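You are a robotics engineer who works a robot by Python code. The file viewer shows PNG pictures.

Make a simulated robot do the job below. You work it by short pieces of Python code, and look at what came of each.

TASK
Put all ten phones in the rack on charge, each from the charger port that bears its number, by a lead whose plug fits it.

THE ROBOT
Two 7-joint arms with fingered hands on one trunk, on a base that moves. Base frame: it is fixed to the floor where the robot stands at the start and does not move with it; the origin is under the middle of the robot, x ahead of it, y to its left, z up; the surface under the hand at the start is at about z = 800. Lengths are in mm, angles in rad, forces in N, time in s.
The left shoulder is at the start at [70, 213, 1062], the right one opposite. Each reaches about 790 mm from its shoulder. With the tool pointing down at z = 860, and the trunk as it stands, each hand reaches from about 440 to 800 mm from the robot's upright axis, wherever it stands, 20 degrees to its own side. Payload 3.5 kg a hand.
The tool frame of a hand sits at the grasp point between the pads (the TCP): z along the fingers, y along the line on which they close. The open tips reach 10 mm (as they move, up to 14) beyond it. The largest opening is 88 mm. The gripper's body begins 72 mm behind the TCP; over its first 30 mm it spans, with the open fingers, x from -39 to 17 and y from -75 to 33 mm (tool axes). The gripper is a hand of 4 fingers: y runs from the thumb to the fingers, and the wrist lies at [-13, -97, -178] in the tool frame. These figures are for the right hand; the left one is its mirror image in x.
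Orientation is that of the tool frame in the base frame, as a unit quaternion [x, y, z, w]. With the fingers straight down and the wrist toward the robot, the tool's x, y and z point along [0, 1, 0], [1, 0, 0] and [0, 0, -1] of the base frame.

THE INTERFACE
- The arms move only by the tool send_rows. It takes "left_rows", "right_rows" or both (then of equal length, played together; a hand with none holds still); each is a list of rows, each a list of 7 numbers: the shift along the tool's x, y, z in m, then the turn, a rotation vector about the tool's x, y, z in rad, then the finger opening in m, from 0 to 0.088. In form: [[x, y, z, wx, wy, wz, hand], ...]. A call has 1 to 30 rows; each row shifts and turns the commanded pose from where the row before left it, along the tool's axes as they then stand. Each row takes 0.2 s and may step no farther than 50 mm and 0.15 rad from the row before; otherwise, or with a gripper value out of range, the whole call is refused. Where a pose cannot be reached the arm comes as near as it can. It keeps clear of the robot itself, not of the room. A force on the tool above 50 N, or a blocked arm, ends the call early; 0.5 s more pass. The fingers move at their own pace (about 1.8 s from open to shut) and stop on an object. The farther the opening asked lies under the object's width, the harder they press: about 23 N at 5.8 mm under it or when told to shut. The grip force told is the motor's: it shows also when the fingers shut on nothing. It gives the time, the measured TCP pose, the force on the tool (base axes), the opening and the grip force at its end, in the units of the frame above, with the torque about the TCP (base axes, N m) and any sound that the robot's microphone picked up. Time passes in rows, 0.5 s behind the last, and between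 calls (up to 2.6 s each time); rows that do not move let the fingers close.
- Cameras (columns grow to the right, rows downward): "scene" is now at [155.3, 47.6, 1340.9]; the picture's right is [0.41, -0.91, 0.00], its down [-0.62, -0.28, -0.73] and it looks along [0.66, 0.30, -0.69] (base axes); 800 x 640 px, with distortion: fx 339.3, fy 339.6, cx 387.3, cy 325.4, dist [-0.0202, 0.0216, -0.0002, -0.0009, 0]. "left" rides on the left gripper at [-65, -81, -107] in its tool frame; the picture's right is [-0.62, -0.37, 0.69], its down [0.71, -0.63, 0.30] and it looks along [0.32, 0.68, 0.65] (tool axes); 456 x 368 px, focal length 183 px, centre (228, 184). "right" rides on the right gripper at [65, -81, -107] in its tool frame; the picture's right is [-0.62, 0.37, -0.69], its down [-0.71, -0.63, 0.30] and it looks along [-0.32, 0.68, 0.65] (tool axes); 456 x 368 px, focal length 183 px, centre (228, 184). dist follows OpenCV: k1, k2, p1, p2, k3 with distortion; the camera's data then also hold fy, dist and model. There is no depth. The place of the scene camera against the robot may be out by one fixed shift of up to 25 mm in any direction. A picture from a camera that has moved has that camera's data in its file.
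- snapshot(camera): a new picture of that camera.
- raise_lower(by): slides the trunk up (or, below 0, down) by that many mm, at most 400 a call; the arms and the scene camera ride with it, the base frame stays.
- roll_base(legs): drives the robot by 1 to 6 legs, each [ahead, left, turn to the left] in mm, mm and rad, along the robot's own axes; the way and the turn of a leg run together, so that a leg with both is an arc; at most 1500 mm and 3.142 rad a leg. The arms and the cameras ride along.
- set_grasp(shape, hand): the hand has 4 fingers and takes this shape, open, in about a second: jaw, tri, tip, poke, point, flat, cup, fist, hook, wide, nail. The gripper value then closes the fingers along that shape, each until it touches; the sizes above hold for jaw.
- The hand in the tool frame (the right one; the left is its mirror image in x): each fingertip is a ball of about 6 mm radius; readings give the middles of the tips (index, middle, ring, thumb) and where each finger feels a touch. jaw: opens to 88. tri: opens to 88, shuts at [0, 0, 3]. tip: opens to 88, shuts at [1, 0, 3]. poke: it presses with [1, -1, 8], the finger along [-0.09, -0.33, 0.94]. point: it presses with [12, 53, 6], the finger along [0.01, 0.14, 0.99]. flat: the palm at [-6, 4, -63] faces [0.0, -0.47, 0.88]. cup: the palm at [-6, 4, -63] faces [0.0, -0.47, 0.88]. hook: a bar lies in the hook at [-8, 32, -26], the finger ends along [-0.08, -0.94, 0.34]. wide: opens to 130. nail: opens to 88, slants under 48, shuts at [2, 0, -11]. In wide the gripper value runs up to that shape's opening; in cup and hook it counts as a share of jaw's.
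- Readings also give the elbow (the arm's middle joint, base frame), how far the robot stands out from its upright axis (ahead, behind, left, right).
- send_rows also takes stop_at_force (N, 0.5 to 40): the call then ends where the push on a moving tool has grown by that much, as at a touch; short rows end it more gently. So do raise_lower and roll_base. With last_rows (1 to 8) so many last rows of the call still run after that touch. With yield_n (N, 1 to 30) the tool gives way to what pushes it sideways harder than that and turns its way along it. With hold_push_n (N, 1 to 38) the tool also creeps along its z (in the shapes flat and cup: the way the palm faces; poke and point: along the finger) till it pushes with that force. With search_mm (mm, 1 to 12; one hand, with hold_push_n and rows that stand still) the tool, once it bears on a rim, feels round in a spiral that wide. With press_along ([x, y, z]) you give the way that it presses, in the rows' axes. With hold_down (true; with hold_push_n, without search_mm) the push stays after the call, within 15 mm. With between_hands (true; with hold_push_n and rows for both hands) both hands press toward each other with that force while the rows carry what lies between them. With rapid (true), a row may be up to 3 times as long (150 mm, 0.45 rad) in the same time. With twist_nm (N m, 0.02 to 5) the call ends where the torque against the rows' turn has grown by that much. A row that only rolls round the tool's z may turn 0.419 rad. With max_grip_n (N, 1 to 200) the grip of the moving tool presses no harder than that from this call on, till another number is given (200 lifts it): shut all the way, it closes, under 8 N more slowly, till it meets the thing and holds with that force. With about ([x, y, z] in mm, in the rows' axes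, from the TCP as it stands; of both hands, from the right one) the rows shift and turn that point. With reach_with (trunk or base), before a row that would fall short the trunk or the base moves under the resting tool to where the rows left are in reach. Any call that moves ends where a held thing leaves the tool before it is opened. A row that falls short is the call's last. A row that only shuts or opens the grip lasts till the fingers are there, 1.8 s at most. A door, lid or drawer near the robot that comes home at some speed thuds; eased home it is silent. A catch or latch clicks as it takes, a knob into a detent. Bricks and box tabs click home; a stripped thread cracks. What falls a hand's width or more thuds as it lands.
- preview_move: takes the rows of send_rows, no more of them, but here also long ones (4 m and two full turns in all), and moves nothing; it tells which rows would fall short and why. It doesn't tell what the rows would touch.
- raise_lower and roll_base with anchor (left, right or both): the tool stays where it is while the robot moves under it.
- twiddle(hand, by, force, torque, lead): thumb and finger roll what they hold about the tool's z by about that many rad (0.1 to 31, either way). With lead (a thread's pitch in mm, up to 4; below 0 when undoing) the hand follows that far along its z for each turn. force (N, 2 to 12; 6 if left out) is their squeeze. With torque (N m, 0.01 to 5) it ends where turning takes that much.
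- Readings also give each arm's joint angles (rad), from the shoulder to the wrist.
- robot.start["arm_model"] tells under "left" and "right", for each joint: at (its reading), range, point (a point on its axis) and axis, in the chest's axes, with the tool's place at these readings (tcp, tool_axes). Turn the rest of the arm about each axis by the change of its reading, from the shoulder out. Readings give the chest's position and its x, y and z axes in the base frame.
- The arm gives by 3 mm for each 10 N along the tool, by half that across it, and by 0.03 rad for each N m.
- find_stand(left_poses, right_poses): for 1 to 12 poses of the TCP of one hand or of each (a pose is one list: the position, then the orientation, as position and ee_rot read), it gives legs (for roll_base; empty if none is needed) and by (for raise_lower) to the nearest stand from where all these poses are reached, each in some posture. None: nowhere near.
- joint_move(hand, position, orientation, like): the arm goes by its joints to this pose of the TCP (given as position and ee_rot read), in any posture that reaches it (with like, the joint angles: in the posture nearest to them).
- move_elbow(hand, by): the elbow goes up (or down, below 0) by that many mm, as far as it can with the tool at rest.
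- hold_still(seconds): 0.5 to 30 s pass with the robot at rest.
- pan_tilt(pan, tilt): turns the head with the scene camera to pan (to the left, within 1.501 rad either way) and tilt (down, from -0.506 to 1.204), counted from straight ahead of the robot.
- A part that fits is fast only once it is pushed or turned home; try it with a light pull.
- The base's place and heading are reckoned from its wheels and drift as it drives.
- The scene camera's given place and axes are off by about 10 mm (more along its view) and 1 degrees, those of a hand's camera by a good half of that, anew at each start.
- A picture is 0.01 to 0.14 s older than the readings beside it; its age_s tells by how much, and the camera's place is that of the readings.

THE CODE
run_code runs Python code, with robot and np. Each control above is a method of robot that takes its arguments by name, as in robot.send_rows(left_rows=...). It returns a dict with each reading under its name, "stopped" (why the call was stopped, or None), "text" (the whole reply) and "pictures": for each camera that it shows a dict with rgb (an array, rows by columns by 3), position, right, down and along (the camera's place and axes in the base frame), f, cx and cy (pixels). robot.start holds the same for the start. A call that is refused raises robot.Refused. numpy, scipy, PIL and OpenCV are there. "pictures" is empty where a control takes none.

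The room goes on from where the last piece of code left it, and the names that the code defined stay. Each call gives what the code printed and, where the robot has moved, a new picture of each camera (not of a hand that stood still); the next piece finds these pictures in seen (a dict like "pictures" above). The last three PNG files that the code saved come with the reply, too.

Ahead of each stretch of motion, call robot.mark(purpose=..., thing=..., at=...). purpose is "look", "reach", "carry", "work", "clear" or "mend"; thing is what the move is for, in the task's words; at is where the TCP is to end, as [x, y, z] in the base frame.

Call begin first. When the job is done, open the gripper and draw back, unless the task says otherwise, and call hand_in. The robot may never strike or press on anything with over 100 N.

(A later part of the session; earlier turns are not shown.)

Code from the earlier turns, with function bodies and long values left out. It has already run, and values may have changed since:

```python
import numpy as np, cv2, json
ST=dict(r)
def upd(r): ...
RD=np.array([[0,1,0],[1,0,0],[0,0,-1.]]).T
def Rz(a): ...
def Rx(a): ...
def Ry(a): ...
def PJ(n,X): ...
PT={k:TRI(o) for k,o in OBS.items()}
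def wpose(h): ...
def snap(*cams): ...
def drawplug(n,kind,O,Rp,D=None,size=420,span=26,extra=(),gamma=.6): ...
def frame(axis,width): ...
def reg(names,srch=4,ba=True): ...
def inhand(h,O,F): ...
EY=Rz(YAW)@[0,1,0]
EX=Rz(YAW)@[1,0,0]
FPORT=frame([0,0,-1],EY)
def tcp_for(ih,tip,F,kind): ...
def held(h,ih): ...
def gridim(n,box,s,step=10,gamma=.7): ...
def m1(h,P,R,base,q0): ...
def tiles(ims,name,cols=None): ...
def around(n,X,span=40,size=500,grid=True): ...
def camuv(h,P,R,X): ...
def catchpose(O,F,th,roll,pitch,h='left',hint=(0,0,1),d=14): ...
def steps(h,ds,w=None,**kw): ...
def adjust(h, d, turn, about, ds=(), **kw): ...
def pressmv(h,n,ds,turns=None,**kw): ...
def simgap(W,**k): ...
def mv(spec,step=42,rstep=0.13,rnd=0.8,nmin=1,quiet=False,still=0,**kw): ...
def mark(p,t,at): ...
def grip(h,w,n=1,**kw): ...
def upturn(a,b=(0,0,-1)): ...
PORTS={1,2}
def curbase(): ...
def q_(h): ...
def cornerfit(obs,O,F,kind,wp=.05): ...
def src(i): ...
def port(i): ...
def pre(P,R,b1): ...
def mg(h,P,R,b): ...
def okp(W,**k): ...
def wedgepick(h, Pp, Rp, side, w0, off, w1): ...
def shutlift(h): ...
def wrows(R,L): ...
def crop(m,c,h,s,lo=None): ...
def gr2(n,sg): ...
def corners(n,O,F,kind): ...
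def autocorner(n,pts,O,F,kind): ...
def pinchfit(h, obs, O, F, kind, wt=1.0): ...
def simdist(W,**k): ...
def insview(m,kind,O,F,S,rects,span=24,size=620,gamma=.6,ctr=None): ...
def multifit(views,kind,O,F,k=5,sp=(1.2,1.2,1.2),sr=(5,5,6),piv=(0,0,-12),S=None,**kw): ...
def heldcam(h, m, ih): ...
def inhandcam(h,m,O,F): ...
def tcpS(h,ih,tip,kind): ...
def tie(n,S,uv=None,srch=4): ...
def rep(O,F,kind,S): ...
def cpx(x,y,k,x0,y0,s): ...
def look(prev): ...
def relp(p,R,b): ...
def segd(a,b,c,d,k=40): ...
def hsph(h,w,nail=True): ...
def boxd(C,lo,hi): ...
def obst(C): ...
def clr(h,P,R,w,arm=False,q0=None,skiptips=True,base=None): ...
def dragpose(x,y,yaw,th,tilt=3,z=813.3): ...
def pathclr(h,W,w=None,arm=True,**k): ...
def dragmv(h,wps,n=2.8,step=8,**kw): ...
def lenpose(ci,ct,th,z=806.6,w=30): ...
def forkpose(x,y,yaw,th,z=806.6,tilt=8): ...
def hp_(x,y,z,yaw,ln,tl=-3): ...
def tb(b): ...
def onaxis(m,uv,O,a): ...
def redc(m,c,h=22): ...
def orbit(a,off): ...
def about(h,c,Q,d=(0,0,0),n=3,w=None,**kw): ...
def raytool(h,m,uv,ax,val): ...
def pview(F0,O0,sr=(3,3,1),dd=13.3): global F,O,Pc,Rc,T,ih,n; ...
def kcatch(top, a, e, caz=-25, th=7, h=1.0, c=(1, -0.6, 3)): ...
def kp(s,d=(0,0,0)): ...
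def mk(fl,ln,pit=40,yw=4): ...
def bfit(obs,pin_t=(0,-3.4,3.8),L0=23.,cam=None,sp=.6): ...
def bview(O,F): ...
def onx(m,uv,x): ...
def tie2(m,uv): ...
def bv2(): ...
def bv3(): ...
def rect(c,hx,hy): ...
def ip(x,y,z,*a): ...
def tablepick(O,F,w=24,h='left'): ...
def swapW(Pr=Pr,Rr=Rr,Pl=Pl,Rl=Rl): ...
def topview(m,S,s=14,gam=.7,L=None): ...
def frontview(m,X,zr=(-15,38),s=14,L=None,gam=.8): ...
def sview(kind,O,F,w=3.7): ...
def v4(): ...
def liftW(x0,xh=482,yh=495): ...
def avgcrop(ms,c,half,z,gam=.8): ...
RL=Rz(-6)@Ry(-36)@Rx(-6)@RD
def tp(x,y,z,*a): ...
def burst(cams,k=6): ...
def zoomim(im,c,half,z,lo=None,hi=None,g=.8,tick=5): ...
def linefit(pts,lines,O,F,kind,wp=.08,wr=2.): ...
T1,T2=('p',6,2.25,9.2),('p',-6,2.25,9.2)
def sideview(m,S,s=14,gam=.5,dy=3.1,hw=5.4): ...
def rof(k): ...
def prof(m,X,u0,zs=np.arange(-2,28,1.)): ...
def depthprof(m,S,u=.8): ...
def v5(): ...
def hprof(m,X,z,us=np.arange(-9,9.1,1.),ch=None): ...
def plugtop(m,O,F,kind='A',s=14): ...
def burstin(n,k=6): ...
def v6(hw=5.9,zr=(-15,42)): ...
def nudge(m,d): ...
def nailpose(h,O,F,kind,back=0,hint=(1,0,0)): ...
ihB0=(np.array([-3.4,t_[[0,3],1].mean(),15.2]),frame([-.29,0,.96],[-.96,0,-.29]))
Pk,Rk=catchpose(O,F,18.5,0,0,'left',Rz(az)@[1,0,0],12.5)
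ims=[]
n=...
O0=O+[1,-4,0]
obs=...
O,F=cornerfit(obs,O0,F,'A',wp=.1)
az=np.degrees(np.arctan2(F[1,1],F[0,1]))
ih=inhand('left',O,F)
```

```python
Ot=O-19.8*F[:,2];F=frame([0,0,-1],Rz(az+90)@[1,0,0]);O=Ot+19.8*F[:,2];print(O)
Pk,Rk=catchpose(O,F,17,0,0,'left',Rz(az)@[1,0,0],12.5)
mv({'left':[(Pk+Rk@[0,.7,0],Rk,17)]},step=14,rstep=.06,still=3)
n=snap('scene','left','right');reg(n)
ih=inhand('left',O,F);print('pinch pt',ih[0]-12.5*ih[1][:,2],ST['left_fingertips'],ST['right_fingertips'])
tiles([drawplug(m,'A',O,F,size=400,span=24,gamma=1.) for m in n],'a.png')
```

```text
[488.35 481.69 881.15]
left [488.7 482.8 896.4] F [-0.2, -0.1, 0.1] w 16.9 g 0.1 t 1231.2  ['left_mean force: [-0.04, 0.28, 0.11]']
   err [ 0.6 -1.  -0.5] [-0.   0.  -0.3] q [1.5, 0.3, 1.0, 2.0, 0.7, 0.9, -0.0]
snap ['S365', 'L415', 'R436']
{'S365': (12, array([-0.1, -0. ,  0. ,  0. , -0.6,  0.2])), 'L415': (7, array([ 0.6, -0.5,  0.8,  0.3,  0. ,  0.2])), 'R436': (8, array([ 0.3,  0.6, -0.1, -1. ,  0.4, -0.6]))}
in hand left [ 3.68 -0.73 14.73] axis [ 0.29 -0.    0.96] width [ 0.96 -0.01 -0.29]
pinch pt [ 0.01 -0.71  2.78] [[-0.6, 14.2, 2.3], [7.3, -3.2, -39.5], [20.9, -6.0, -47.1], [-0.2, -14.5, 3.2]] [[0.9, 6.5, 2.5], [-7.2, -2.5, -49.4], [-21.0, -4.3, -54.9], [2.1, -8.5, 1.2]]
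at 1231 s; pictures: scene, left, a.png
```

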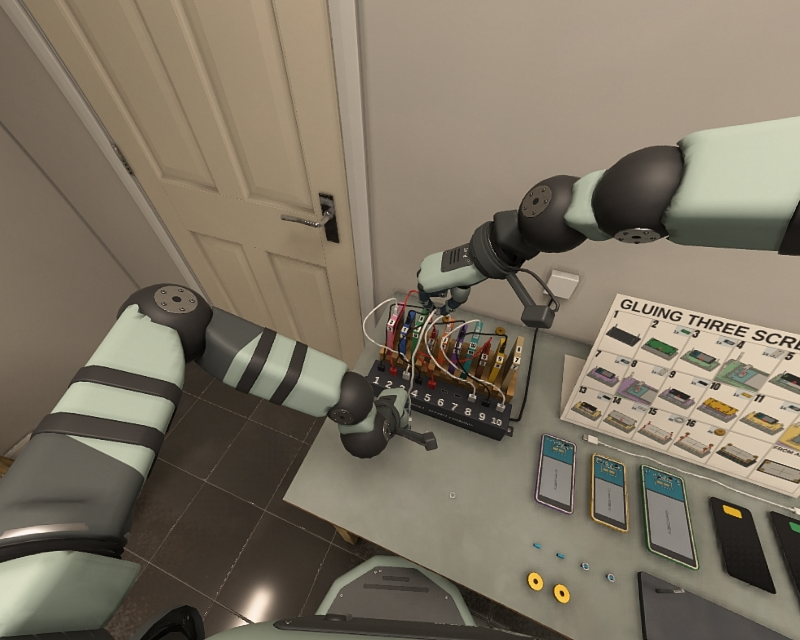

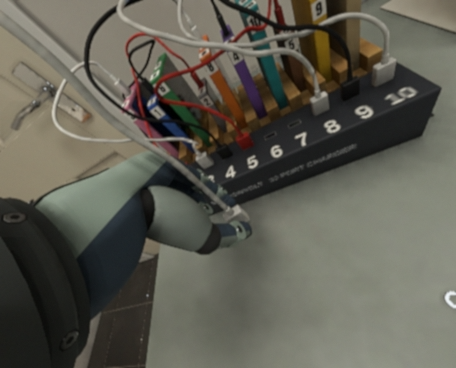

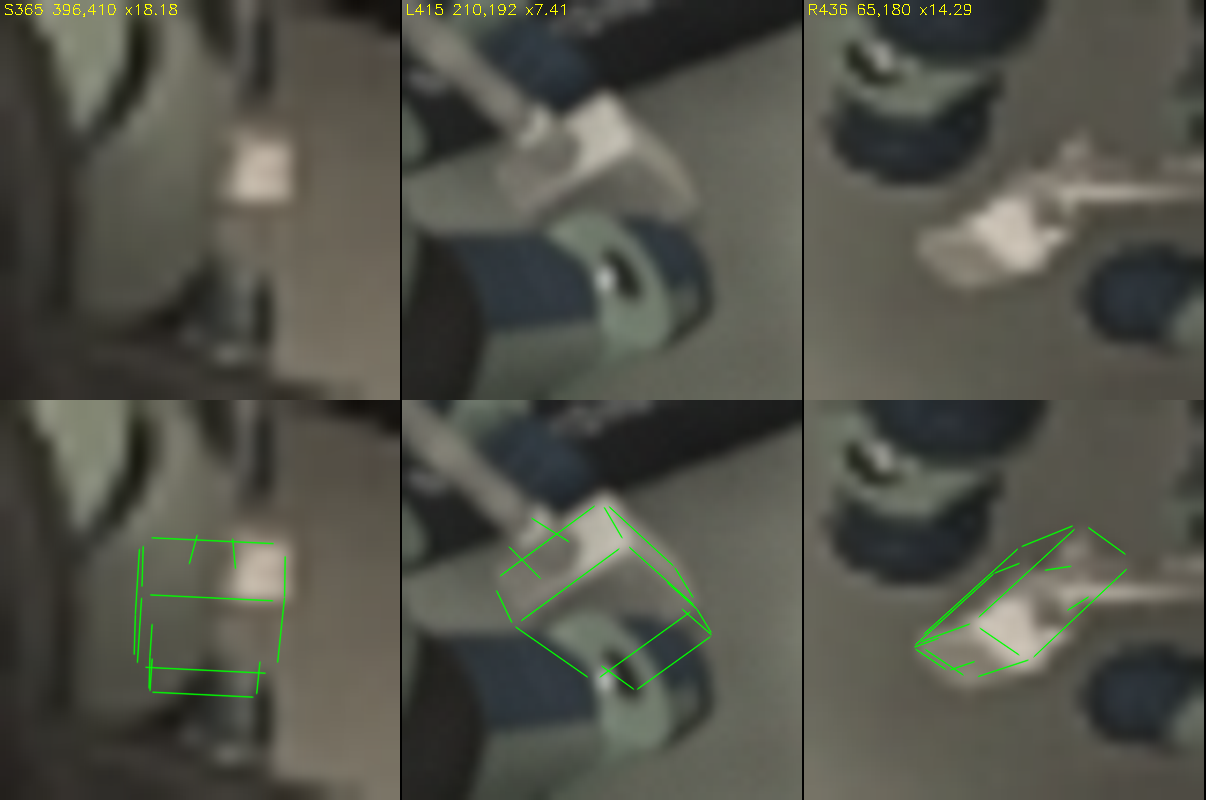

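```python
grip('left',0,1,max_grip_n=9);t_=np.array(ST['left_fingertips']);b=curbase()
ihA_t=(np.array([2.6,t_[[0,3],1].mean(),15.2]),frame([.29,0,.957],[-.957,0,.29]));S=port(7)
Pt,Rt=tcp_for(ihA_t,S+[0,0,6],FPORT,'A')
P,R=wpose('left');Pv=np.array([620,336,1070.]);Rv=Rz(66)@Rx(3)@RD
W={'left':[(P+[10,-38,8],Rz(-9)@R,0),(Pt+[-88,10,8],Rt,0),(Pt+[-8,1,4],Rt,0,16),(Pt,Rt,0,8)],'right':[(np.array([545,415,1155.]),Rz(88)@Rx(-6)@RD,0),(np.array([580,355,1100.]),Rz(72)@RD,0),(Pv,Rv,0,14)]}
simgap(W,step=30);simdist(W,step=30);pathclr('left',W,step=30)
if 14<t_[0,1]-t_[3,1]<18 and okp(W,step=30):
    mark('carry','charger plug to port 7',Pt);r=mv(W,step=30,still=2)
    n=snap('scene','left','right');reg(n);print(ST['left_fingertips'],ST['right_fingertips'])
    O,F=held('left',ihA_t);B_=burst(['left','right'],6);print(corners(n[1],O,F,'A'));print(corners(n[2],O,F,'A'))
    for m in n[1:]: print([PJ(m,S+a*EX+b_*EY).round(1) for a,b_ in((-3.1,-7),(3.1,-7),(-3.1,7))])
    tiles([zoomim(B_['left'],(242,218),20,22,hi=170),zoomim(B_['right'],PJ(n[2],S+[0,0,14]),12,36,hi=170)],'a.png')
```

```text
left [488.7 482.7 896.3] F [-0.3, 0.7, -0.1] w 0.2 g 9.3 t 1232.3  ['left_mean force: [0.13, -0.12, -0.1]', 'left_touch: [[-0.4, 5.1, 4.8], -, -, [0.0, -3.0, 3.5]]']
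   tips [[-1.5, 8.1, 4.0], [7.1, -2.9, -41.2], [21.0, -6.0, -47.9], [0.0, -7.1, 2.5]]
gaps [135, 124, 116, 109, 105, 100, 93, 87, 84, 86]
dist [274, 262, 251, 236, 221, 211, 204, 198, 194, 193]
['58', '55', '50', '44', '40', '38', '38', '24', '13pho', '9pho']
left [597.3 407.2 892.6] F [-0.4, -0.1, -1.5] w 1.3 g 9.2 t 1236.7  ['left_mean force: [-0.02, -0.03, -0.39]', 'left_touch: [[-1.0, 5.5, 2.6], -, -, [-0.2, -3.3, 3.7]]']
   err [ 1.   0.8 -0. ] [0.1 0.3 0. ] q [1.5, 0.0, 1.0, 1.4, 0.4, 0.4, -0.4]
right [ 620.6  336.  1070.3] F [0.7, 0.2, -0.3] w 4.3 g 6.6 t 1236.7  ['right_mean force: [-0.1, -0.01, -0.2]', 'right_touch: [[1.0, 4.3, 3.2], -, -, [0.9, -3.7, 2.9]]']
   err [0.9 0.  0.4] [-0.1 -0.4 -0.2] q [2.4, 0.8, 0.5, 2.0, 0.3, -0.2, -1.2]
snap ['S366', 'L416', 'R437']
{'S366': (11, array([-0. , -0. ,  0.1,  0.1, -0.4,  0.3])), 'L416': (8, array([ 0. , -0.7,  0.2,  0.5, -0. , -0.5])), 'R437': (6, array([ 0.1, -0.1, -0. ,  0. ,  0.1,  0.1]))}
[[-1.5, 8.1, 4.0], [7.1, -2.3, -48.8], [21.4, -3.7, -55.0], [-1.2, -7.6, 3.0]] [[0.9, 6.5, 2.5], [-7.2, -2.5, -49.4], [-21.0, -4.3, -54.9], [-0.5, -8.2, 2.1]]
{(1, 1, 1): [241.7, 209.7], (1, 1, 0): [251.5, 218.5], (1, -1, 1): [238.0, 203.3], (1, -1, 0): [247.8, 212.5], (-1, 1, 1): [226.1, 221.1], (-1, 1, 0): [237.1, 228.9], (-1, -1, 1): [222.9, 214.5], (-1, -1, 0): [233.9, 222.6]}
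{(1, 1, 1): [138.3, 201.6], (1, 1, 0): [134.1, 205.1], (1, -1, 1): [143.1, 203.0], (1, -1, 0): [138.7, 206.4], (-1, 1, 1): [141.2, 192.2], (-1, 1, 0): [136.9, 196.0], (-1, -1, 1): [145.8, 193.8], (-1, -1, 0): [141.4, 197.4]}
[array([256.9, 224.9]), array([253.7, 219.8]), array([244.8, 233.4])]
[array([131.3, 206.9]), array([135.2, 208. ]), array([133.9, 199.1])]
at 1237 s; pictures: scene, right, left, a.png
```

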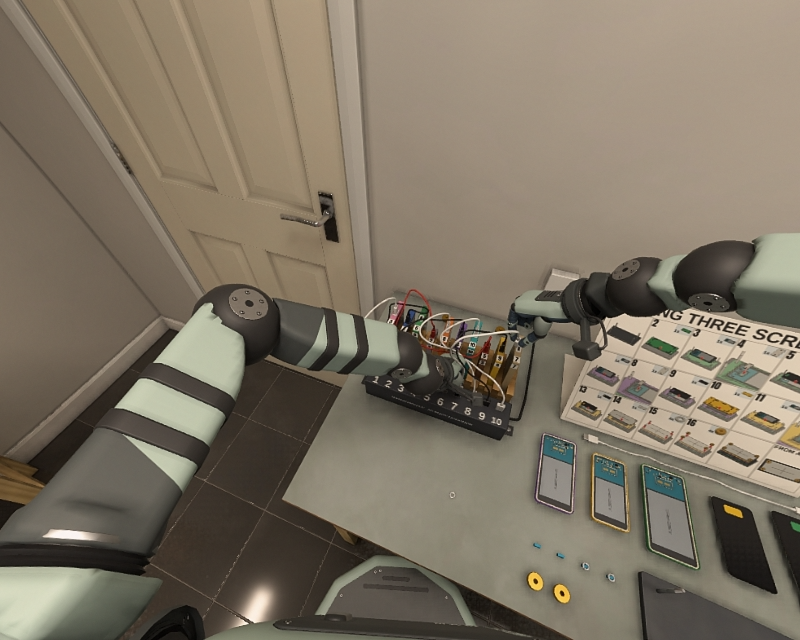

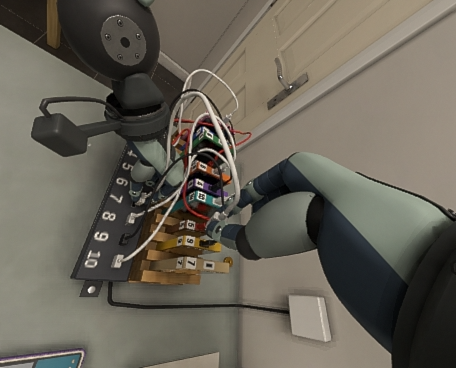

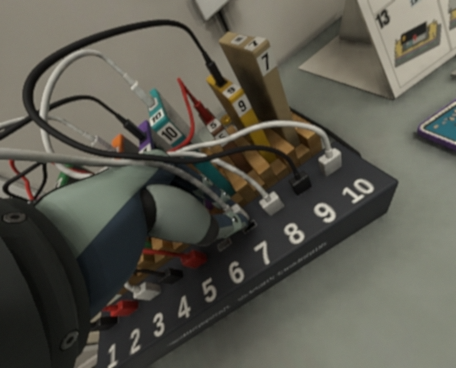

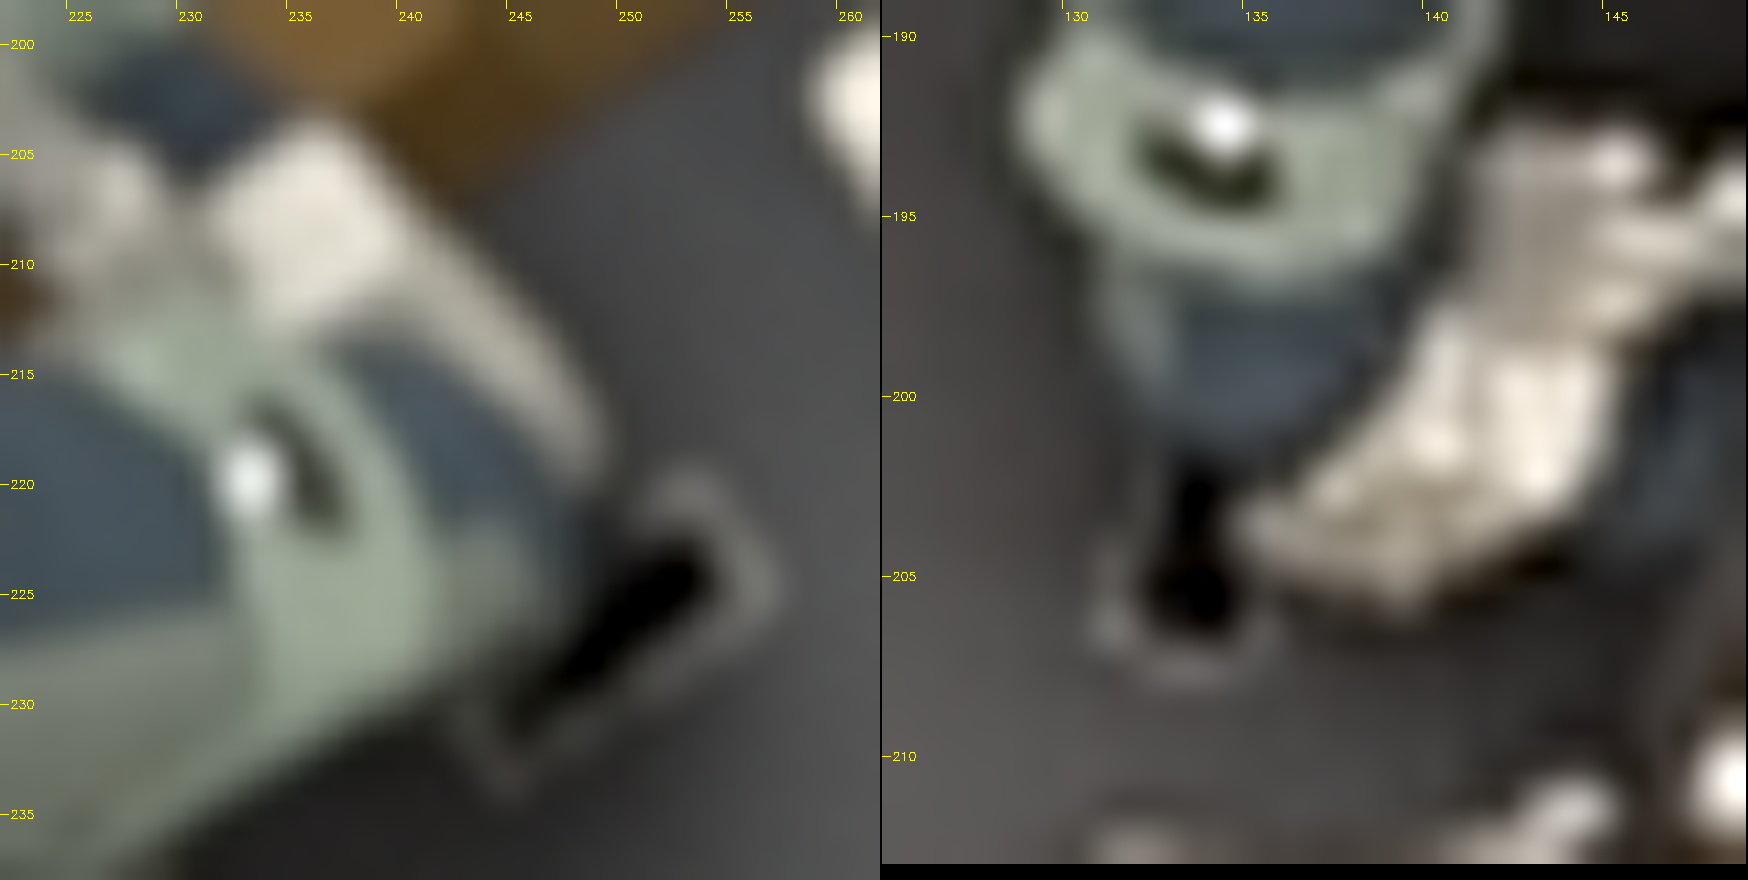

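```python
pts=[(n[1],(1,-1,1),(236.6,203.5)),(n[1],(1,1,1),(240.3,209.5)),(n[1],(1,1,0),(249.3,219.3)),
(n[2],(-1,1,1),(141.8,192.7)),(n[2],(-1,-1,1),(146.3,193.2)),(n[2],(1,-1,1),(144,202.7)),(n[2],(1,1,1),(139.5,201.7)),(n[2],(1,1,0),(134.9,203.7)),(n[2],(1,-1,0),(139.5,205.4))]
O2,F2=linefit(pts,[(n[1],(1,-1,1),(1,-1,0),(245,211.4)),(n[1],(1,-1,1),(-1,-1,1),(232,206.7))],O,F,'A');rep(O2,F2,'A',S);inhand('left',O2,F2)
tiles([insview(m,'A',O2,F2,S,[(S,2.9,6.7)],22,450,ctr=S+[0,0,14]) for m in n[1:]],'a.png')
```

```text
res [ 0.2  0.1 -0.1 -0.4  0.1 -0.4  0.3 -0.4 -0.   0.4 -0.3 -0.1 -0.1 -0.3  0.1  0.5 -0.3 -0.  -0.7  0.3]
tip [0.68 1.76 6.15] tilt [-1.4  2.6] yaw 0.9
in hand left [ 3.97  1.04 14.6 ] axis [ 0.33 -0.02  0.94] width [-0.94  0.02  0.33]
at 1237 s; pictures: a.png
```

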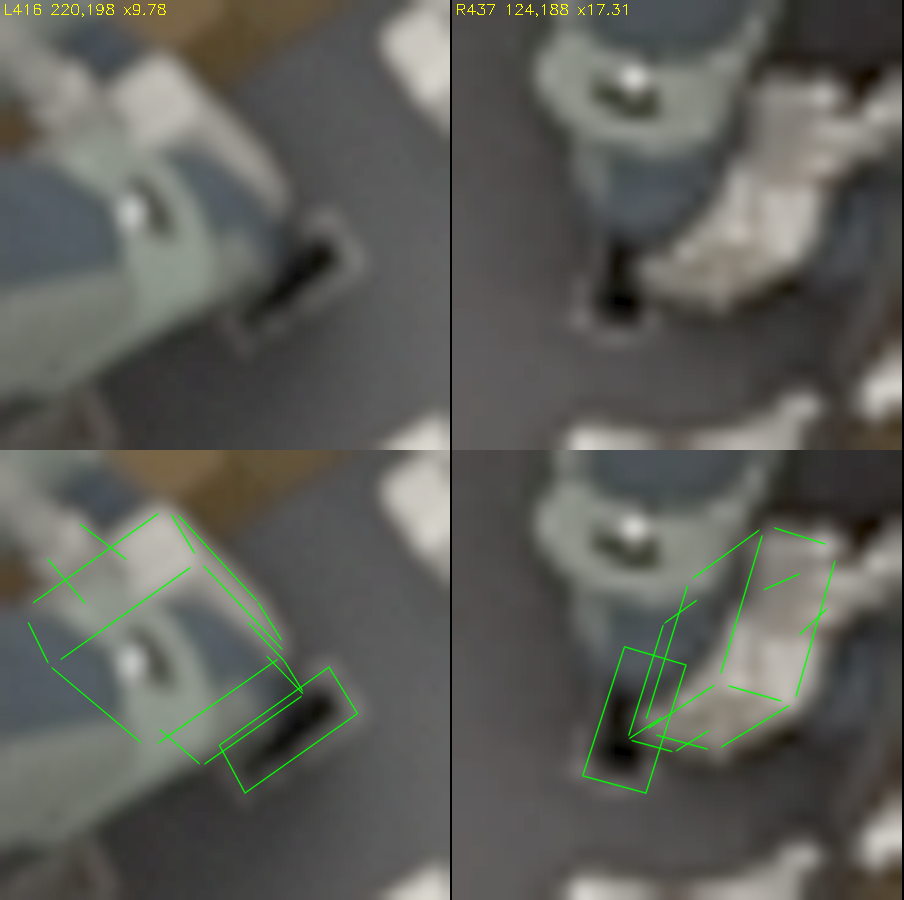

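```python
tip=O2+9.2*F2[:,2];ihc=inhandcam('left',n[1],O2,F2)
mark('work','charger plug into port 7',wpose('left')[0]+[-.7,-1.7,-15])
r=adjust('left',np.array([-.7,-1.6,-2.]),upturn(F2[:,2])*.8+[0,0,-.7],tip,[[0,0,-1.9],[0,0,0]])
n=snap('scene','left','right');reg(n);O,F=heldcam('left',n[1],ihc);rep(O,F,'A',S);print(ST['left_fingertips'])
B_=burst(['left','right'],6);print(corners(n[1],O,F,'A'));print(corners(n[2],O,F,'A'))
for m in n[1:]: print([PJ(m,S+a*EX+b_*EY).round(1) for a,b_ in((-3.1,-7),(3.1,-7),(-3.1,7))],[PJ(m,O+F@c[1:]).round(1) for c in(T1,T2)])
tiles([zoomim(B_['left'],(242,218),20,22,hi=120,g=.7),zoomim(B_['right'],PJ(n[2],S+[0,0,14]),12,36,hi=150,g=.7)],'a.png')
```

```text
left [596.2 406.  889.1] F [0.5, 0.5, 0.6] w 1.3 g 8.9 t 1237.5  ['left_touch: [[-1.1, 5.2, 3.1], -, -, [-0.7, -3.1, 2.9]]']
   moved [-1.02 -0.65 -3.49]
snap ['S367', 'L417', 'R438']
{'S367': (8, array([-0.1, -0. ,  0. ,  0.1, -0.5,  0.3])), 'L417': (8, array([-0.1, -0.6,  0.7,  0.7,  0.1, -0.1])), 'R438': (5, array([ 0.2,  0.1,  0. , -0.1,  0.2, -0.1]))}
tip [-0.16  0.09  2.66] tilt [-0.4  0.3] yaw 0.2
[[-1.5, 8.1, 4.0], [7.1, -2.3, -48.8], [21.4, -3.7, -55.0], [-1.2, -7.6, 3.0]]
{(1, 1, 1): [240.7, 209.2], (1, 1, 0): [249.9, 219.0], (1, -1, 1): [237.0, 203.0], (1, -1, 0): [246.2, 213.1], (-1, 1, 1): [224.8, 220.4], (-1, 1, 0): [235.3, 229.2], (-1, -1, 1): [221.7, 214.0], (-1, -1, 0): [232.1, 223.0]}
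{(1, 1, 1): [137.3, 202.0], (1, 1, 0): [133.0, 205.3], (1, -1, 1): [142.0, 203.4], (1, -1, 0): [137.7, 206.6], (-1, 1, 1): [140.1, 192.7], (-1, 1, 0): [135.9, 196.3], (-1, -1, 1): [144.8, 194.2], (-1, -1, 0): [140.4, 197.7]}
[array([253.6, 224. ]), array([250.5, 219. ]), array([241.3, 232.5])] [array([251.2, 223. ]), array([240.6, 230.4])]
[array([131.3, 206.8]), array([135.2, 207.9]), array([133.8, 199.1])] [array([132.4, 205.9]), array([134.6, 199.2])]
at 1238 s; pictures: scene, left, a.png
```

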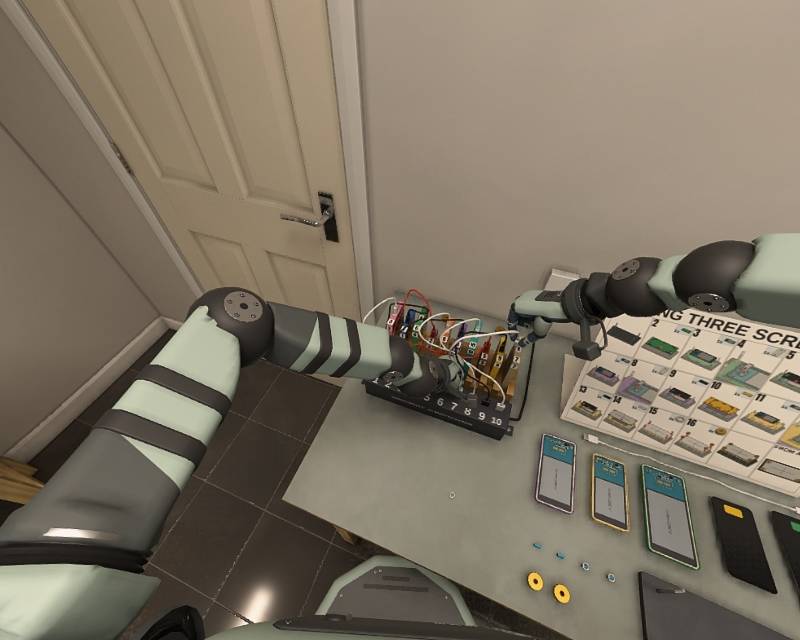

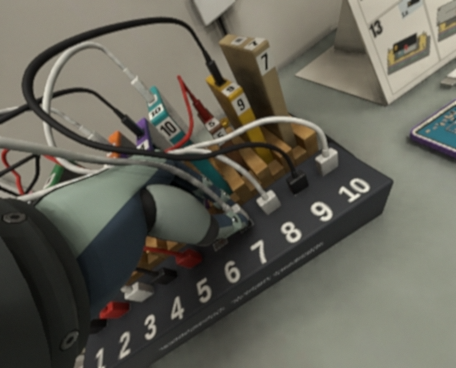

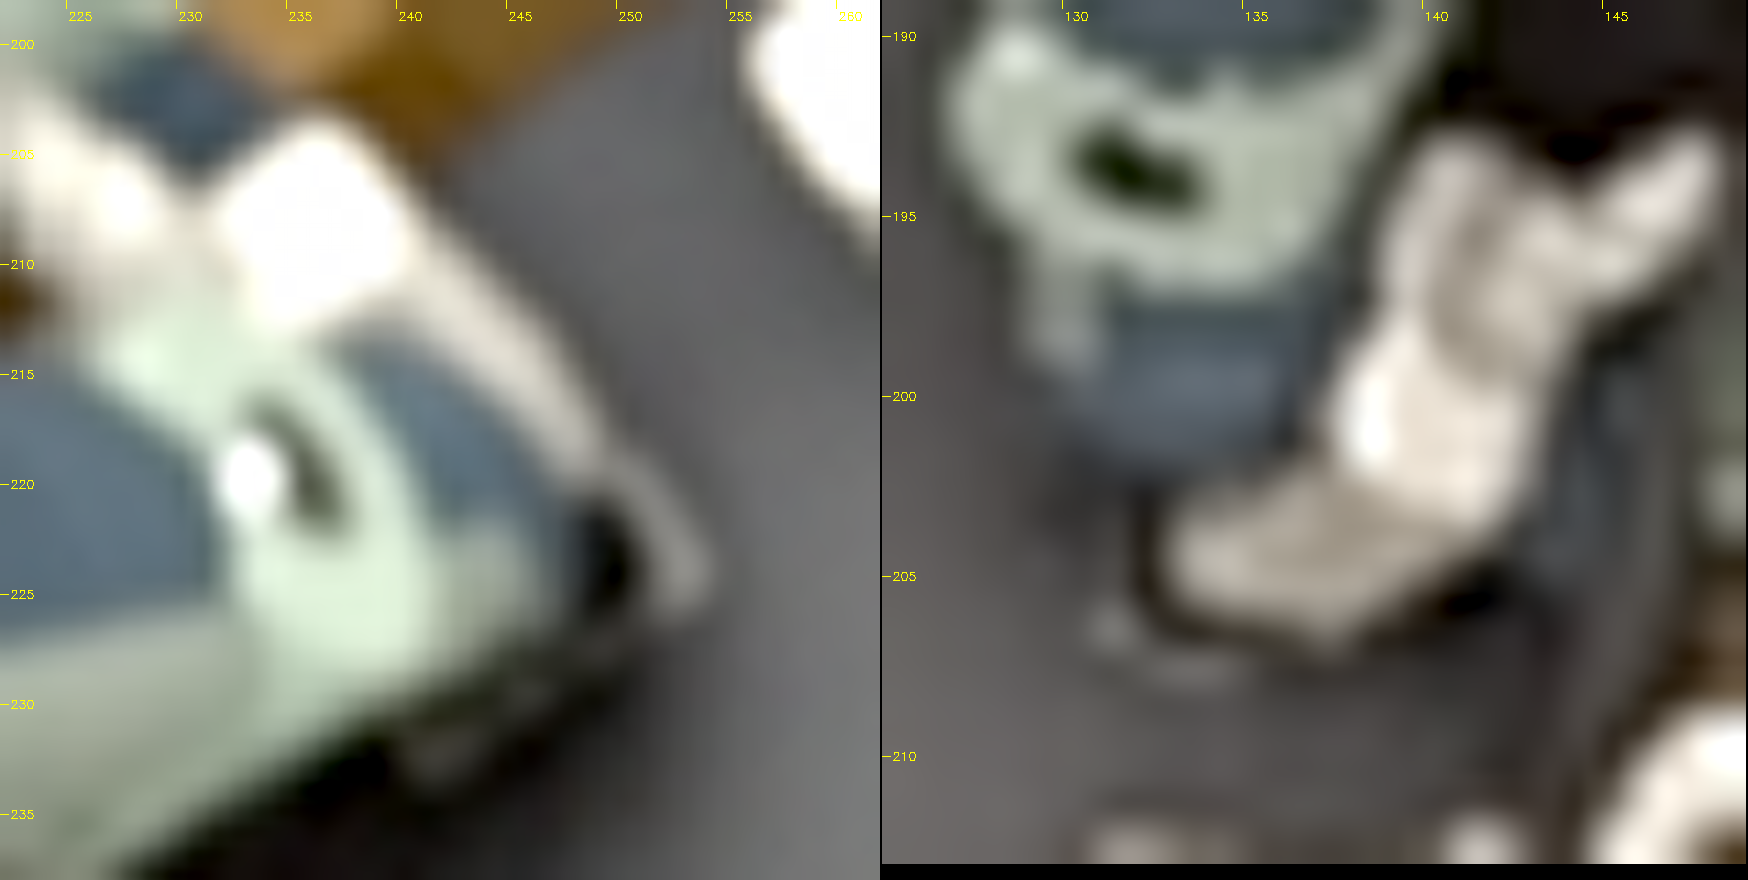

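```python
r=steps('left',[[.1,-.2,-1.2]]+[[0,0,-1.2]]*5,stop_at_force=3)
n=snap('left');reg(n);O,F=heldcam('left',n[0],ihc);rep(O,F,'A',S)
r=pressmv('left',8,[[-.3,0,0]]*3+[[0,0,0]]*3,max_grip_n=15);print(ST['left_fingertips'])
n=snap('scene','left','right');reg(n);O,F=heldcam('left',n[1],ihc);rep(O,F,'A',S)
B_=burst(['left','right'],4);print(corners(n[1],O,F,'A'));print(corners(n[2],O,F,'A'))
tiles([zoomim(B_['left'],(242,218),20,16,hi=120,g=.7),zoomim(B_['right'],PJ(n[2],S+[0,0,14]),12,26,hi=150,g=.7)],'a.png')
```

```text
left [596.9 405.2 885.9] F [-0.2, -0.1, -0.9] w 1.3 g 9.2 t 1239.1 stopped in row 5 (left hand): the force on the tool changed by as much ['left_touch: [[-0.8, 4.9, 3.5], -, -, [-1.4, -2.7, 2.6]]']
   moved [ 1.25 -0.57 -3.49]
snap ['L418']
{'L418': (8, array([-0.1, -0. ,  0.2, -0.1, -0.2, -0.5]))}
tip [ 0.16 -0.3  -0.79] tilt [-0.4  0.3] yaw 0.1
left [596.7 405.3 883.4] F [0.5, 0.3, 6.3] w 0.0 g 14.8 t 1240.4  ['left_mean force: [0.22, -0.1, 7.02]', 'left_touch: [[-1.6, 4.3, 3.7], -, -, [-1.0, -3.0, 3.2]]']
   moved [-0.08  0.24 -2.54]
[[-1.6, 8.3, 4.0], [7.1, -2.3, -48.8], [21.4, -3.7, -55.0], [-1.2, -6.4, 3.6]]
snap ['S368', 'L419', 'R439']
{'S368': (7, array([-0.1, -0. , -0. ,  0. , -0.5,  0.1])), 'L419': (8, array([ 0.1,  0.2,  0.4,  0.1,  0.3, -0.3])), 'R439': (5, array([-0. , -0.2, -0.1,  0.2, -0.1,  0.3]))}
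tip [ 0.12  0.24 -3.35] tilt [-0.1  0.4] yaw 0.4
{(1, 1, 1): [240.7, 209.2], (1, 1, 0): [249.9, 219.0], (1, -1, 1): [237.0, 203.0], (1, -1, 0): [246.2, 213.1], (-1, 1, 1): [224.8, 220.4], (-1, 1, 0): [235.3, 229.2], (-1, -1, 1): [221.7, 214.0], (-1, -1, 0): [232.1, 223.0]}
{(1, 1, 1): [136.3, 203.3], (1, 1, 0): [132.3, 206.5], (1, -1, 1): [141.0, 204.6], (1, -1, 0): [136.8, 207.8], (-1, 1, 1): [139.1, 194.0], (-1, 1, 0): [135.1, 197.6], (-1, -1, 1): [143.7, 195.5], (-1, -1, 0): [139.5, 198.9]}
at 1240 s; pictures: scene, left, a.png
```

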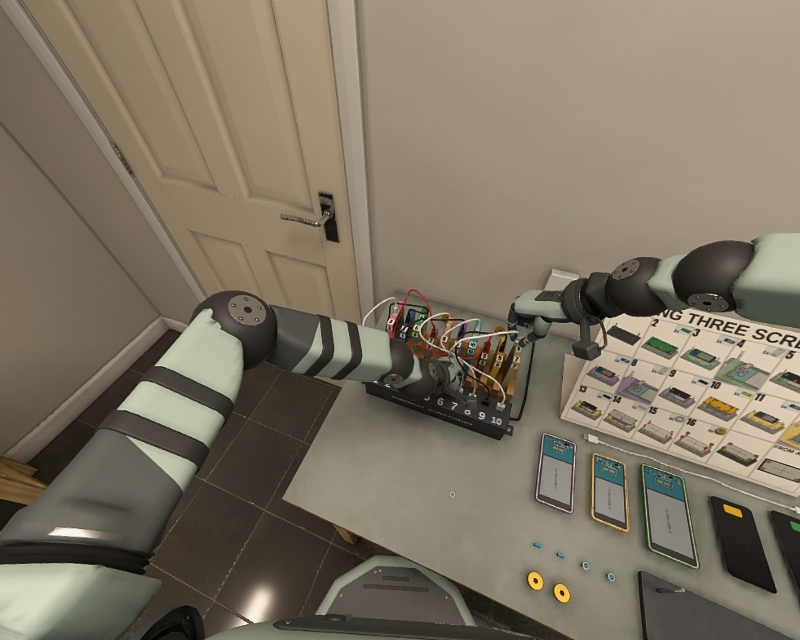

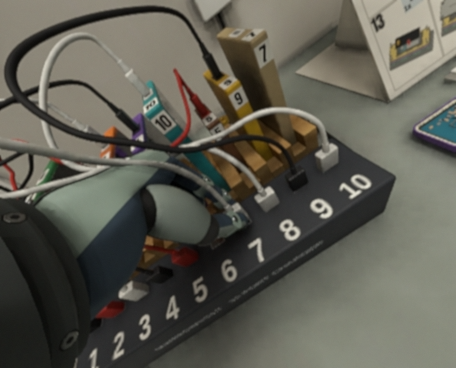

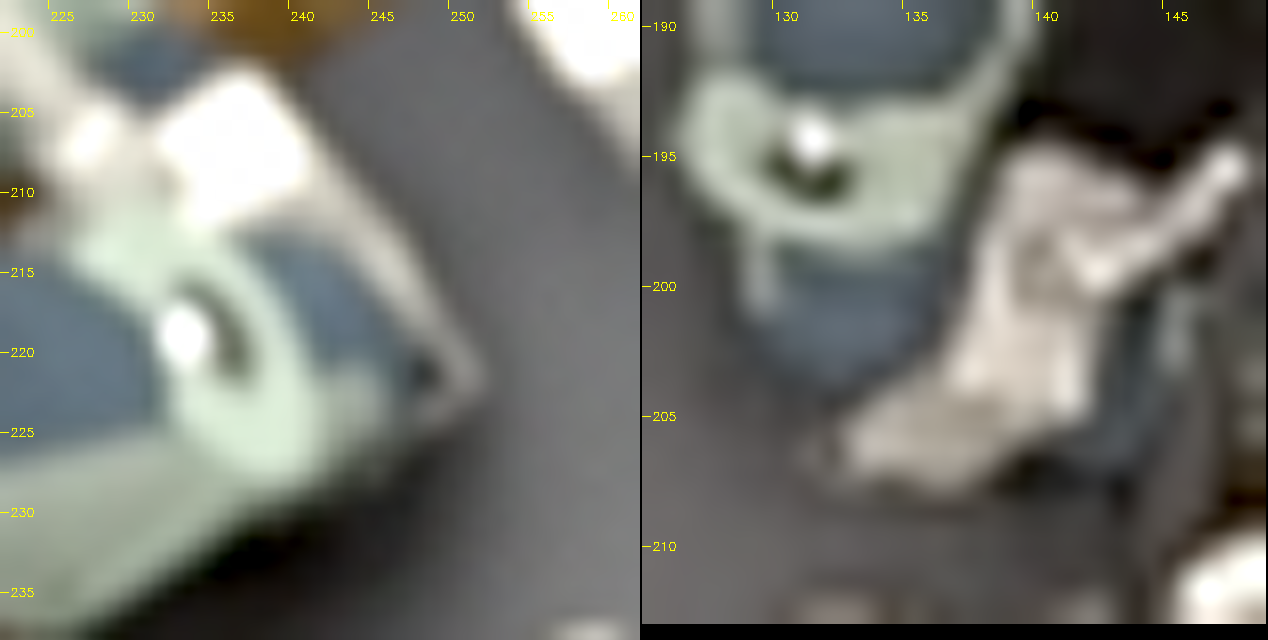

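```python
r=pressmv('left',19.5,[[-.35,.25,0]]*4+[[0,0,0]]*6,max_grip_n=21);print(ST['left_fingertips'])
n=snap('scene','left','right');reg(n);O,F=heldcam('left',n[1],ihc);rep(O,F,'A',S)
tiles([insview(m,'A',S+[0,0,.3],FPORT,S,[],22,400,ctr=S+[0,0,10]) for m in n[1:]],'a.png')
```

```text
left [597.2 406.2 875.2] F [-1.8, 0.5, 19.8] w 0.6 g 20.8 t 1242.6  ['left_mean force: [-1.48, 0.1, 18.21]', 'left_touch: [[-0.8, 4.5, 3.1], -, -, [-2.1, -3.5, 2.2]]', 'heard: snap']
   moved [ 0.57  0.57 -8.55]
[[-0.2, 6.7, 4.1], [7.1, -2.3, -48.8], [21.4, -3.7, -55.0], [-2.4, -7.2, 3.0]]
snap ['S369', 'L420', 'R440']
{'S369': (7, array([-0.1, -0. , -0. , -0. , -0.4,  0.2])), 'L420': (8, array([-0.4, -0.2, -0.2,  0.1, -0.2, -0.1])), 'R440': (4, array([-0.2, -0.7, -0.1,  0.8, -0.3,  0.6]))}
tip [  0.37   0.34 -10.68] tilt [0.2 0.1] yaw 0.4
at 1243 s; pictures: scene, left, a.png
```

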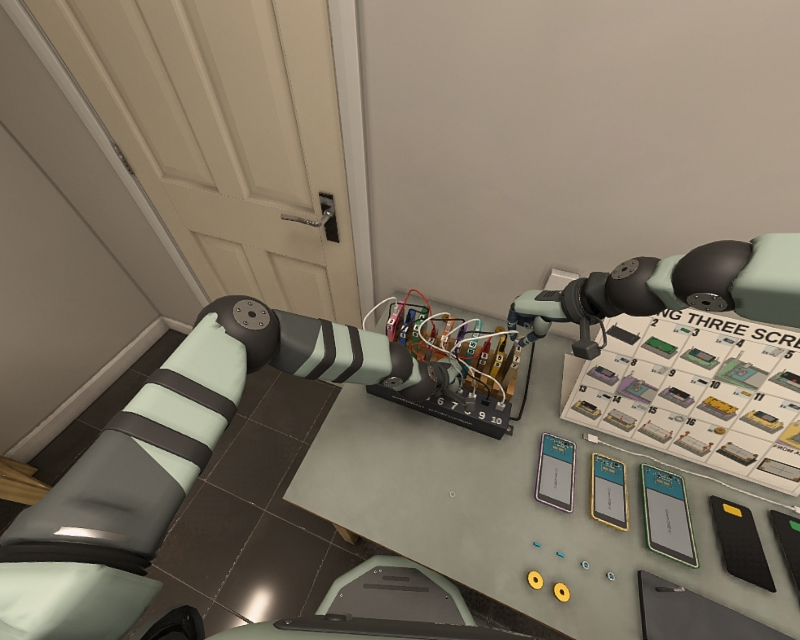

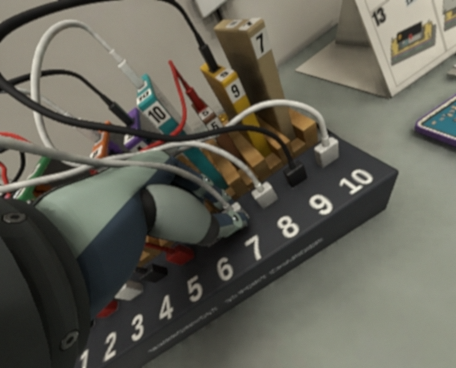

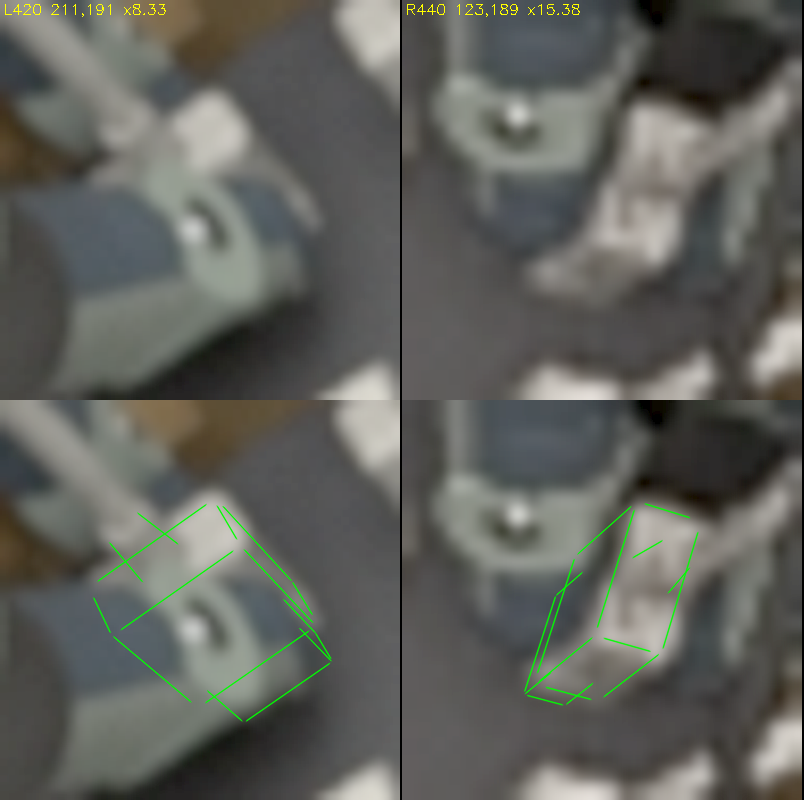

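```python
r=steps('left',[[.2,.3,5.6],[.1,.2,4.6],[0,.1,3.6],[0,0,0],[0,0,0],[0,0,0]])
PORTS.add(7)
n=snap('scene','left','right');reg(n);t_=np.array(ST['right_fingertips']);print(t_.tolist(),ST['right_touch'])
O,F=held('right',ihB0);print(corners(n[2],O,F,'C'));B_=burst(['right','scene'],4)
tiles([zoomim(B_['right'],(214,220),20,16,hi=190),drawplug(n[0],'C',O,F,size=320,span=24,gamma=1.),around(n[2],np.array([660,360,990.]),110,640,False)],'a.png')
```

```text
left [595.  406.9 877.9] F [2.4, -1.8, -1.9] w 0.2 g 20.9 t 1243.9  ['left_mean force: [1.74, -2.07, -2.18]', 'left_touch: [[-1.2, 5.1, 4.4], -, -, [-0.6, -3.0, 2.4]]']
   moved [-1.83  1.25  2.38]
snap ['S370', 'L421', 'R441']
{'S370': (7, array([-0.1, -0. ,  0. ,  0.2, -0.3,  0.2])), 'L421': (8, array([ 0.1, -0.7,  0.1,  0.5,  0.1, -0.2])), 'R441': (4, array([ 0.4,  0.1,  0.2, -0. ,  0.6, -0.1]))}
[[0.9, 6.5, 2.5], [-7.2, -2.5, -49.4], [-21.0, -4.3, -54.9], [0.3, -8.4, 2.6]] [[1.1, 3.2, 3.3], None, None, [0.8, -3.2, 2.9]]
{(1, 1, 1): [227.4, 225.4], (1, 1, 0): [216.3, 233.2], (1, -1, 1): [230.3, 219.2], (1, -1, 0): [219.2, 227.4], (-1, 1, 1): [215.0, 216.6], (-1, 1, 0): [204.9, 225.3], (-1, -1, 1): [218.3, 210.6], (-1, -1, 0): [208.1, 219.6]}
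at 1244 s; pictures: scene, a.png
```

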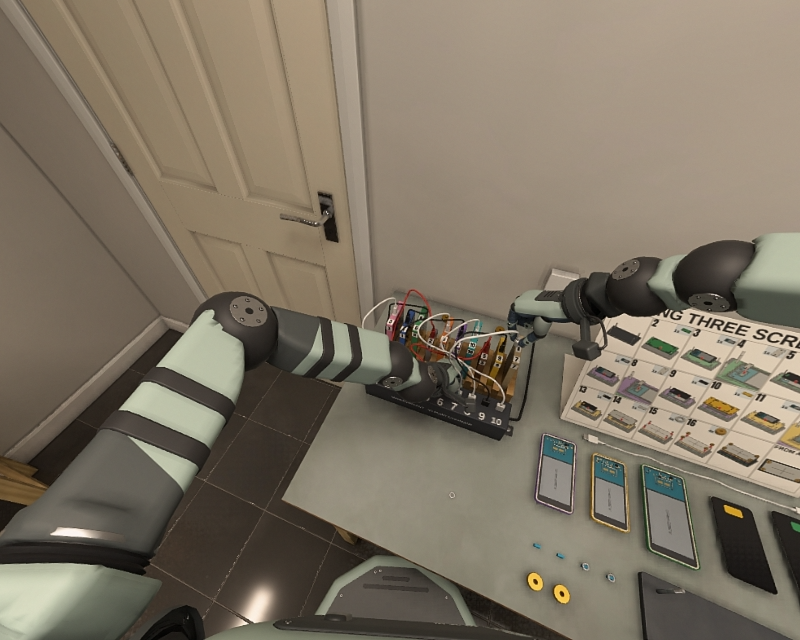

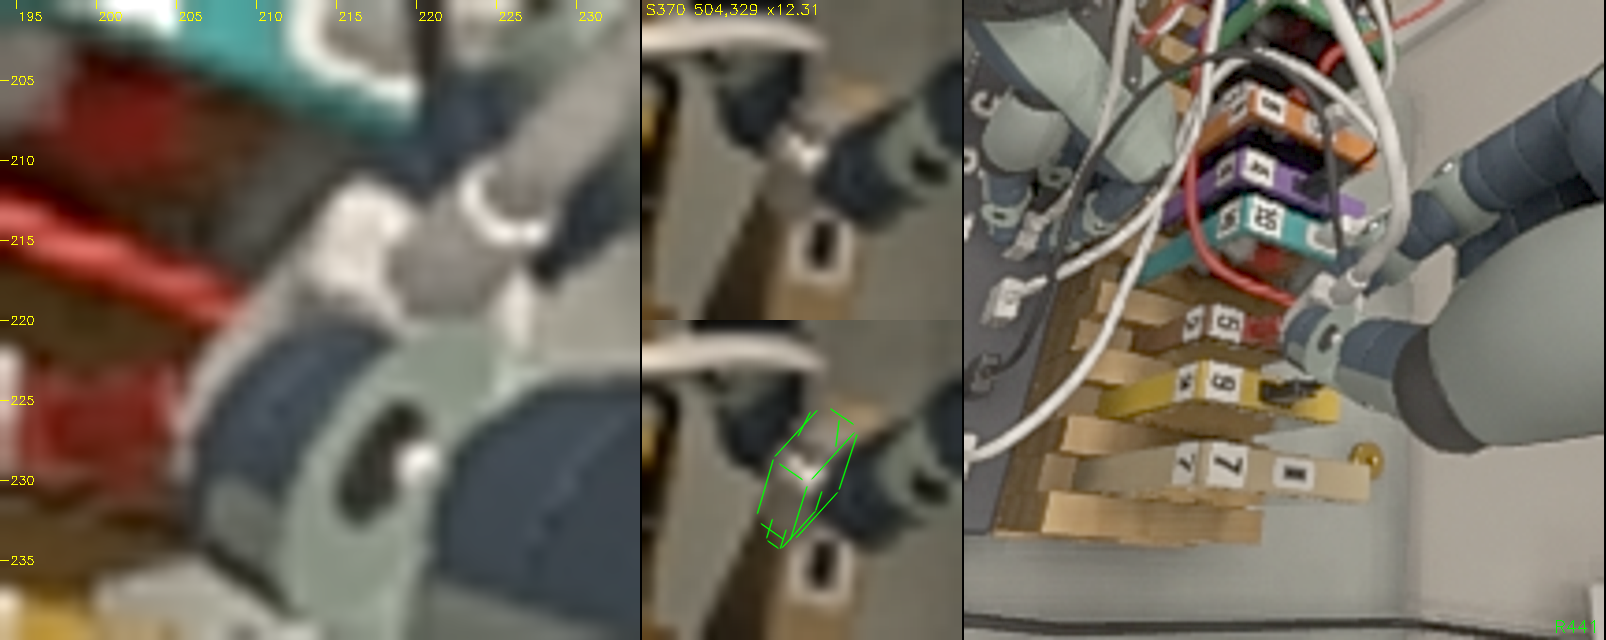

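```python
pts=[(n[2],(-1,-1,1),(216.2,211.6)),(n[2],(-1,1,1),(213.6,217.3)),(n[2],(-1,-1,0),(207.5,221.2)),(n[2],(-1,1,0),(204.8,227.3))]
O2,F2=linefit(pts,[],O,F,'C',wp=.3,wr=5);ihB=inhand('right',O2,F2)
ihB=(np.array([ihB[0][0],-1.2,ihB[0][2]]),frame([ihB[1][0,2],0,ihB[1][2,2]],[-.95,0,-.3]))
S=PT['beige'].copy();b=curbase()
Pt,Rt=tcpS('right',ihB,S+[0,0,10],'C');PL=np.array([528,378,995.]);print(Pt,camuv('left',PL,RL,S+[0,0,10]),m1('left',PL,RL,b,q_('left')),m1('right',Pt,Rt,b,q_('right')),clr('right',Pt-[0,0,16],Rt,6,True))
mark('clear','charger plug in port 7',PL)
r=steps('left',[[1.0,-1.0,-.8],[0,0,0],[0,0,0]],w=20)
P,R=wpose('left');P2,R2=wpose('right')
W1={'left':[(P-28*R[:,2]+[-2,3,0],R,21,14),(P-50*R[:,2]+[-30,14,0],R,22,20)]}
mv(W1,step=22)
W={'left':[(np.array([515,420,950.]),Ry(-15)@R,22),(PL,RL,22)],'right':[(np.array([660,315,1062.]),Rz(-10)@Rt,0),(Pt+[4,-4,45],Rt,0),(Pt+[1,-1,14],Rt,0,16),(Pt,Rt,0,8)]}
simgap(W,step=24);pathclr('right',W,step=24)
if okp(W,step=24):
    mark('carry','phone plug to phone 7',Pt);r=mv(W,step=24,still=2)
    n=snap('scene','left','right');reg(n);burstin(n);print(ST['right_fingertips'])
    O,F=held('right',ihB)
    tiles([insview(m,'C',O,F,S,[(S,4.2,1.3)],26,600,ctr=S+[0,0,14]) for m in n],'b.png');v6()
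```

```text
res [ 0.   0.1  0.  -0.  -0.1  0.3  0.1 -0.5]
in hand right [-3.62 -0.67 15.33] axis [-0.35 -0.    0.94] width [-0.93  0.06 -0.35]
[692.81 318.36 994.49] (array([266., 162., 299.]), array([ 391.,  339., 1038.])) 0.26 0.86 (18, {'phones': (18, 0)}, 0.85)
left [594.9 407.2 878. ] F [0.5, -0.3, -0.5] w 21.9 g 0.1 t 1245.0  ['left_mean force: [-0.05, -0.49, -0.3]']
   moved [-0.57  0.43  0.1 ]
left [565.  437.5 926. ] F [-0.3, 0.8, 0.2] w 22.7 g 0.0 t 1246.6  []
   err [2.5 0.3 1.2] [-0.1  0.1 -0. ] q [1.7, 0.2, 0.9, 1.7, 0.4, 0.5, -0.4]
gaps [115, 124, 137, 150, 159, 156, 146, 139, 136, 135]
['99', '99', '99', '98', '87', '74', '59', '47', '38', '34']
left [527.9 377.6 995.1] F [0.3, -0.2, 0.9] w 22.7 g 0.0 t 1250.0  ['left_mean force: [-0.09, -0.09, -0.06]']
   err [-0.2 -0.8  0.3] [-0.2  0.1 -0.4] q [1.8, -0.1, 0.7, 2.0, -0.1, 1.4, -0.7]
right [693.2 317.7 995.5] F [-0.8, -0.5, 0.0] w 4.3 g 7.0 t 1250.0  ['right_mean force: [0.08, 0.13, -0.36]', 'right_touch: [[0.0, 3.9, 2.8], -, -, [-0.2, -2.7, 1.0]]']
   err [ 0.8 -1.5  2.3] [-0.3 -0.2 -0.3] q [1.8, 0.5, 0.6, 0.9, -0.0, -1.2, -1.4]
snap ['S371', 'L422', 'R442']
{'S371': (8, array([-0.1, -0. , -0. ,  0.1, -0.5, -0. ])), 'L422': (8, array([0. , 0.1, 0.3, 0.7, 1.1, 0.9])), 'R442': (2, array([ 0.3, -0.1,  0.2,  0.1,  0.5,  0.1]))}
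[[0.9, 6.5, 2.5], [-7.2, -2.5, -49.4], [-21.0, -4.3, -54.9], [-0.2, -8.1, 2.6]]
tips [[0.4, 7.0, 30.9], [1.6, -7.6, 30.5]]
at 1250 s; pictures: scene, right, left, b.png, a.png
```

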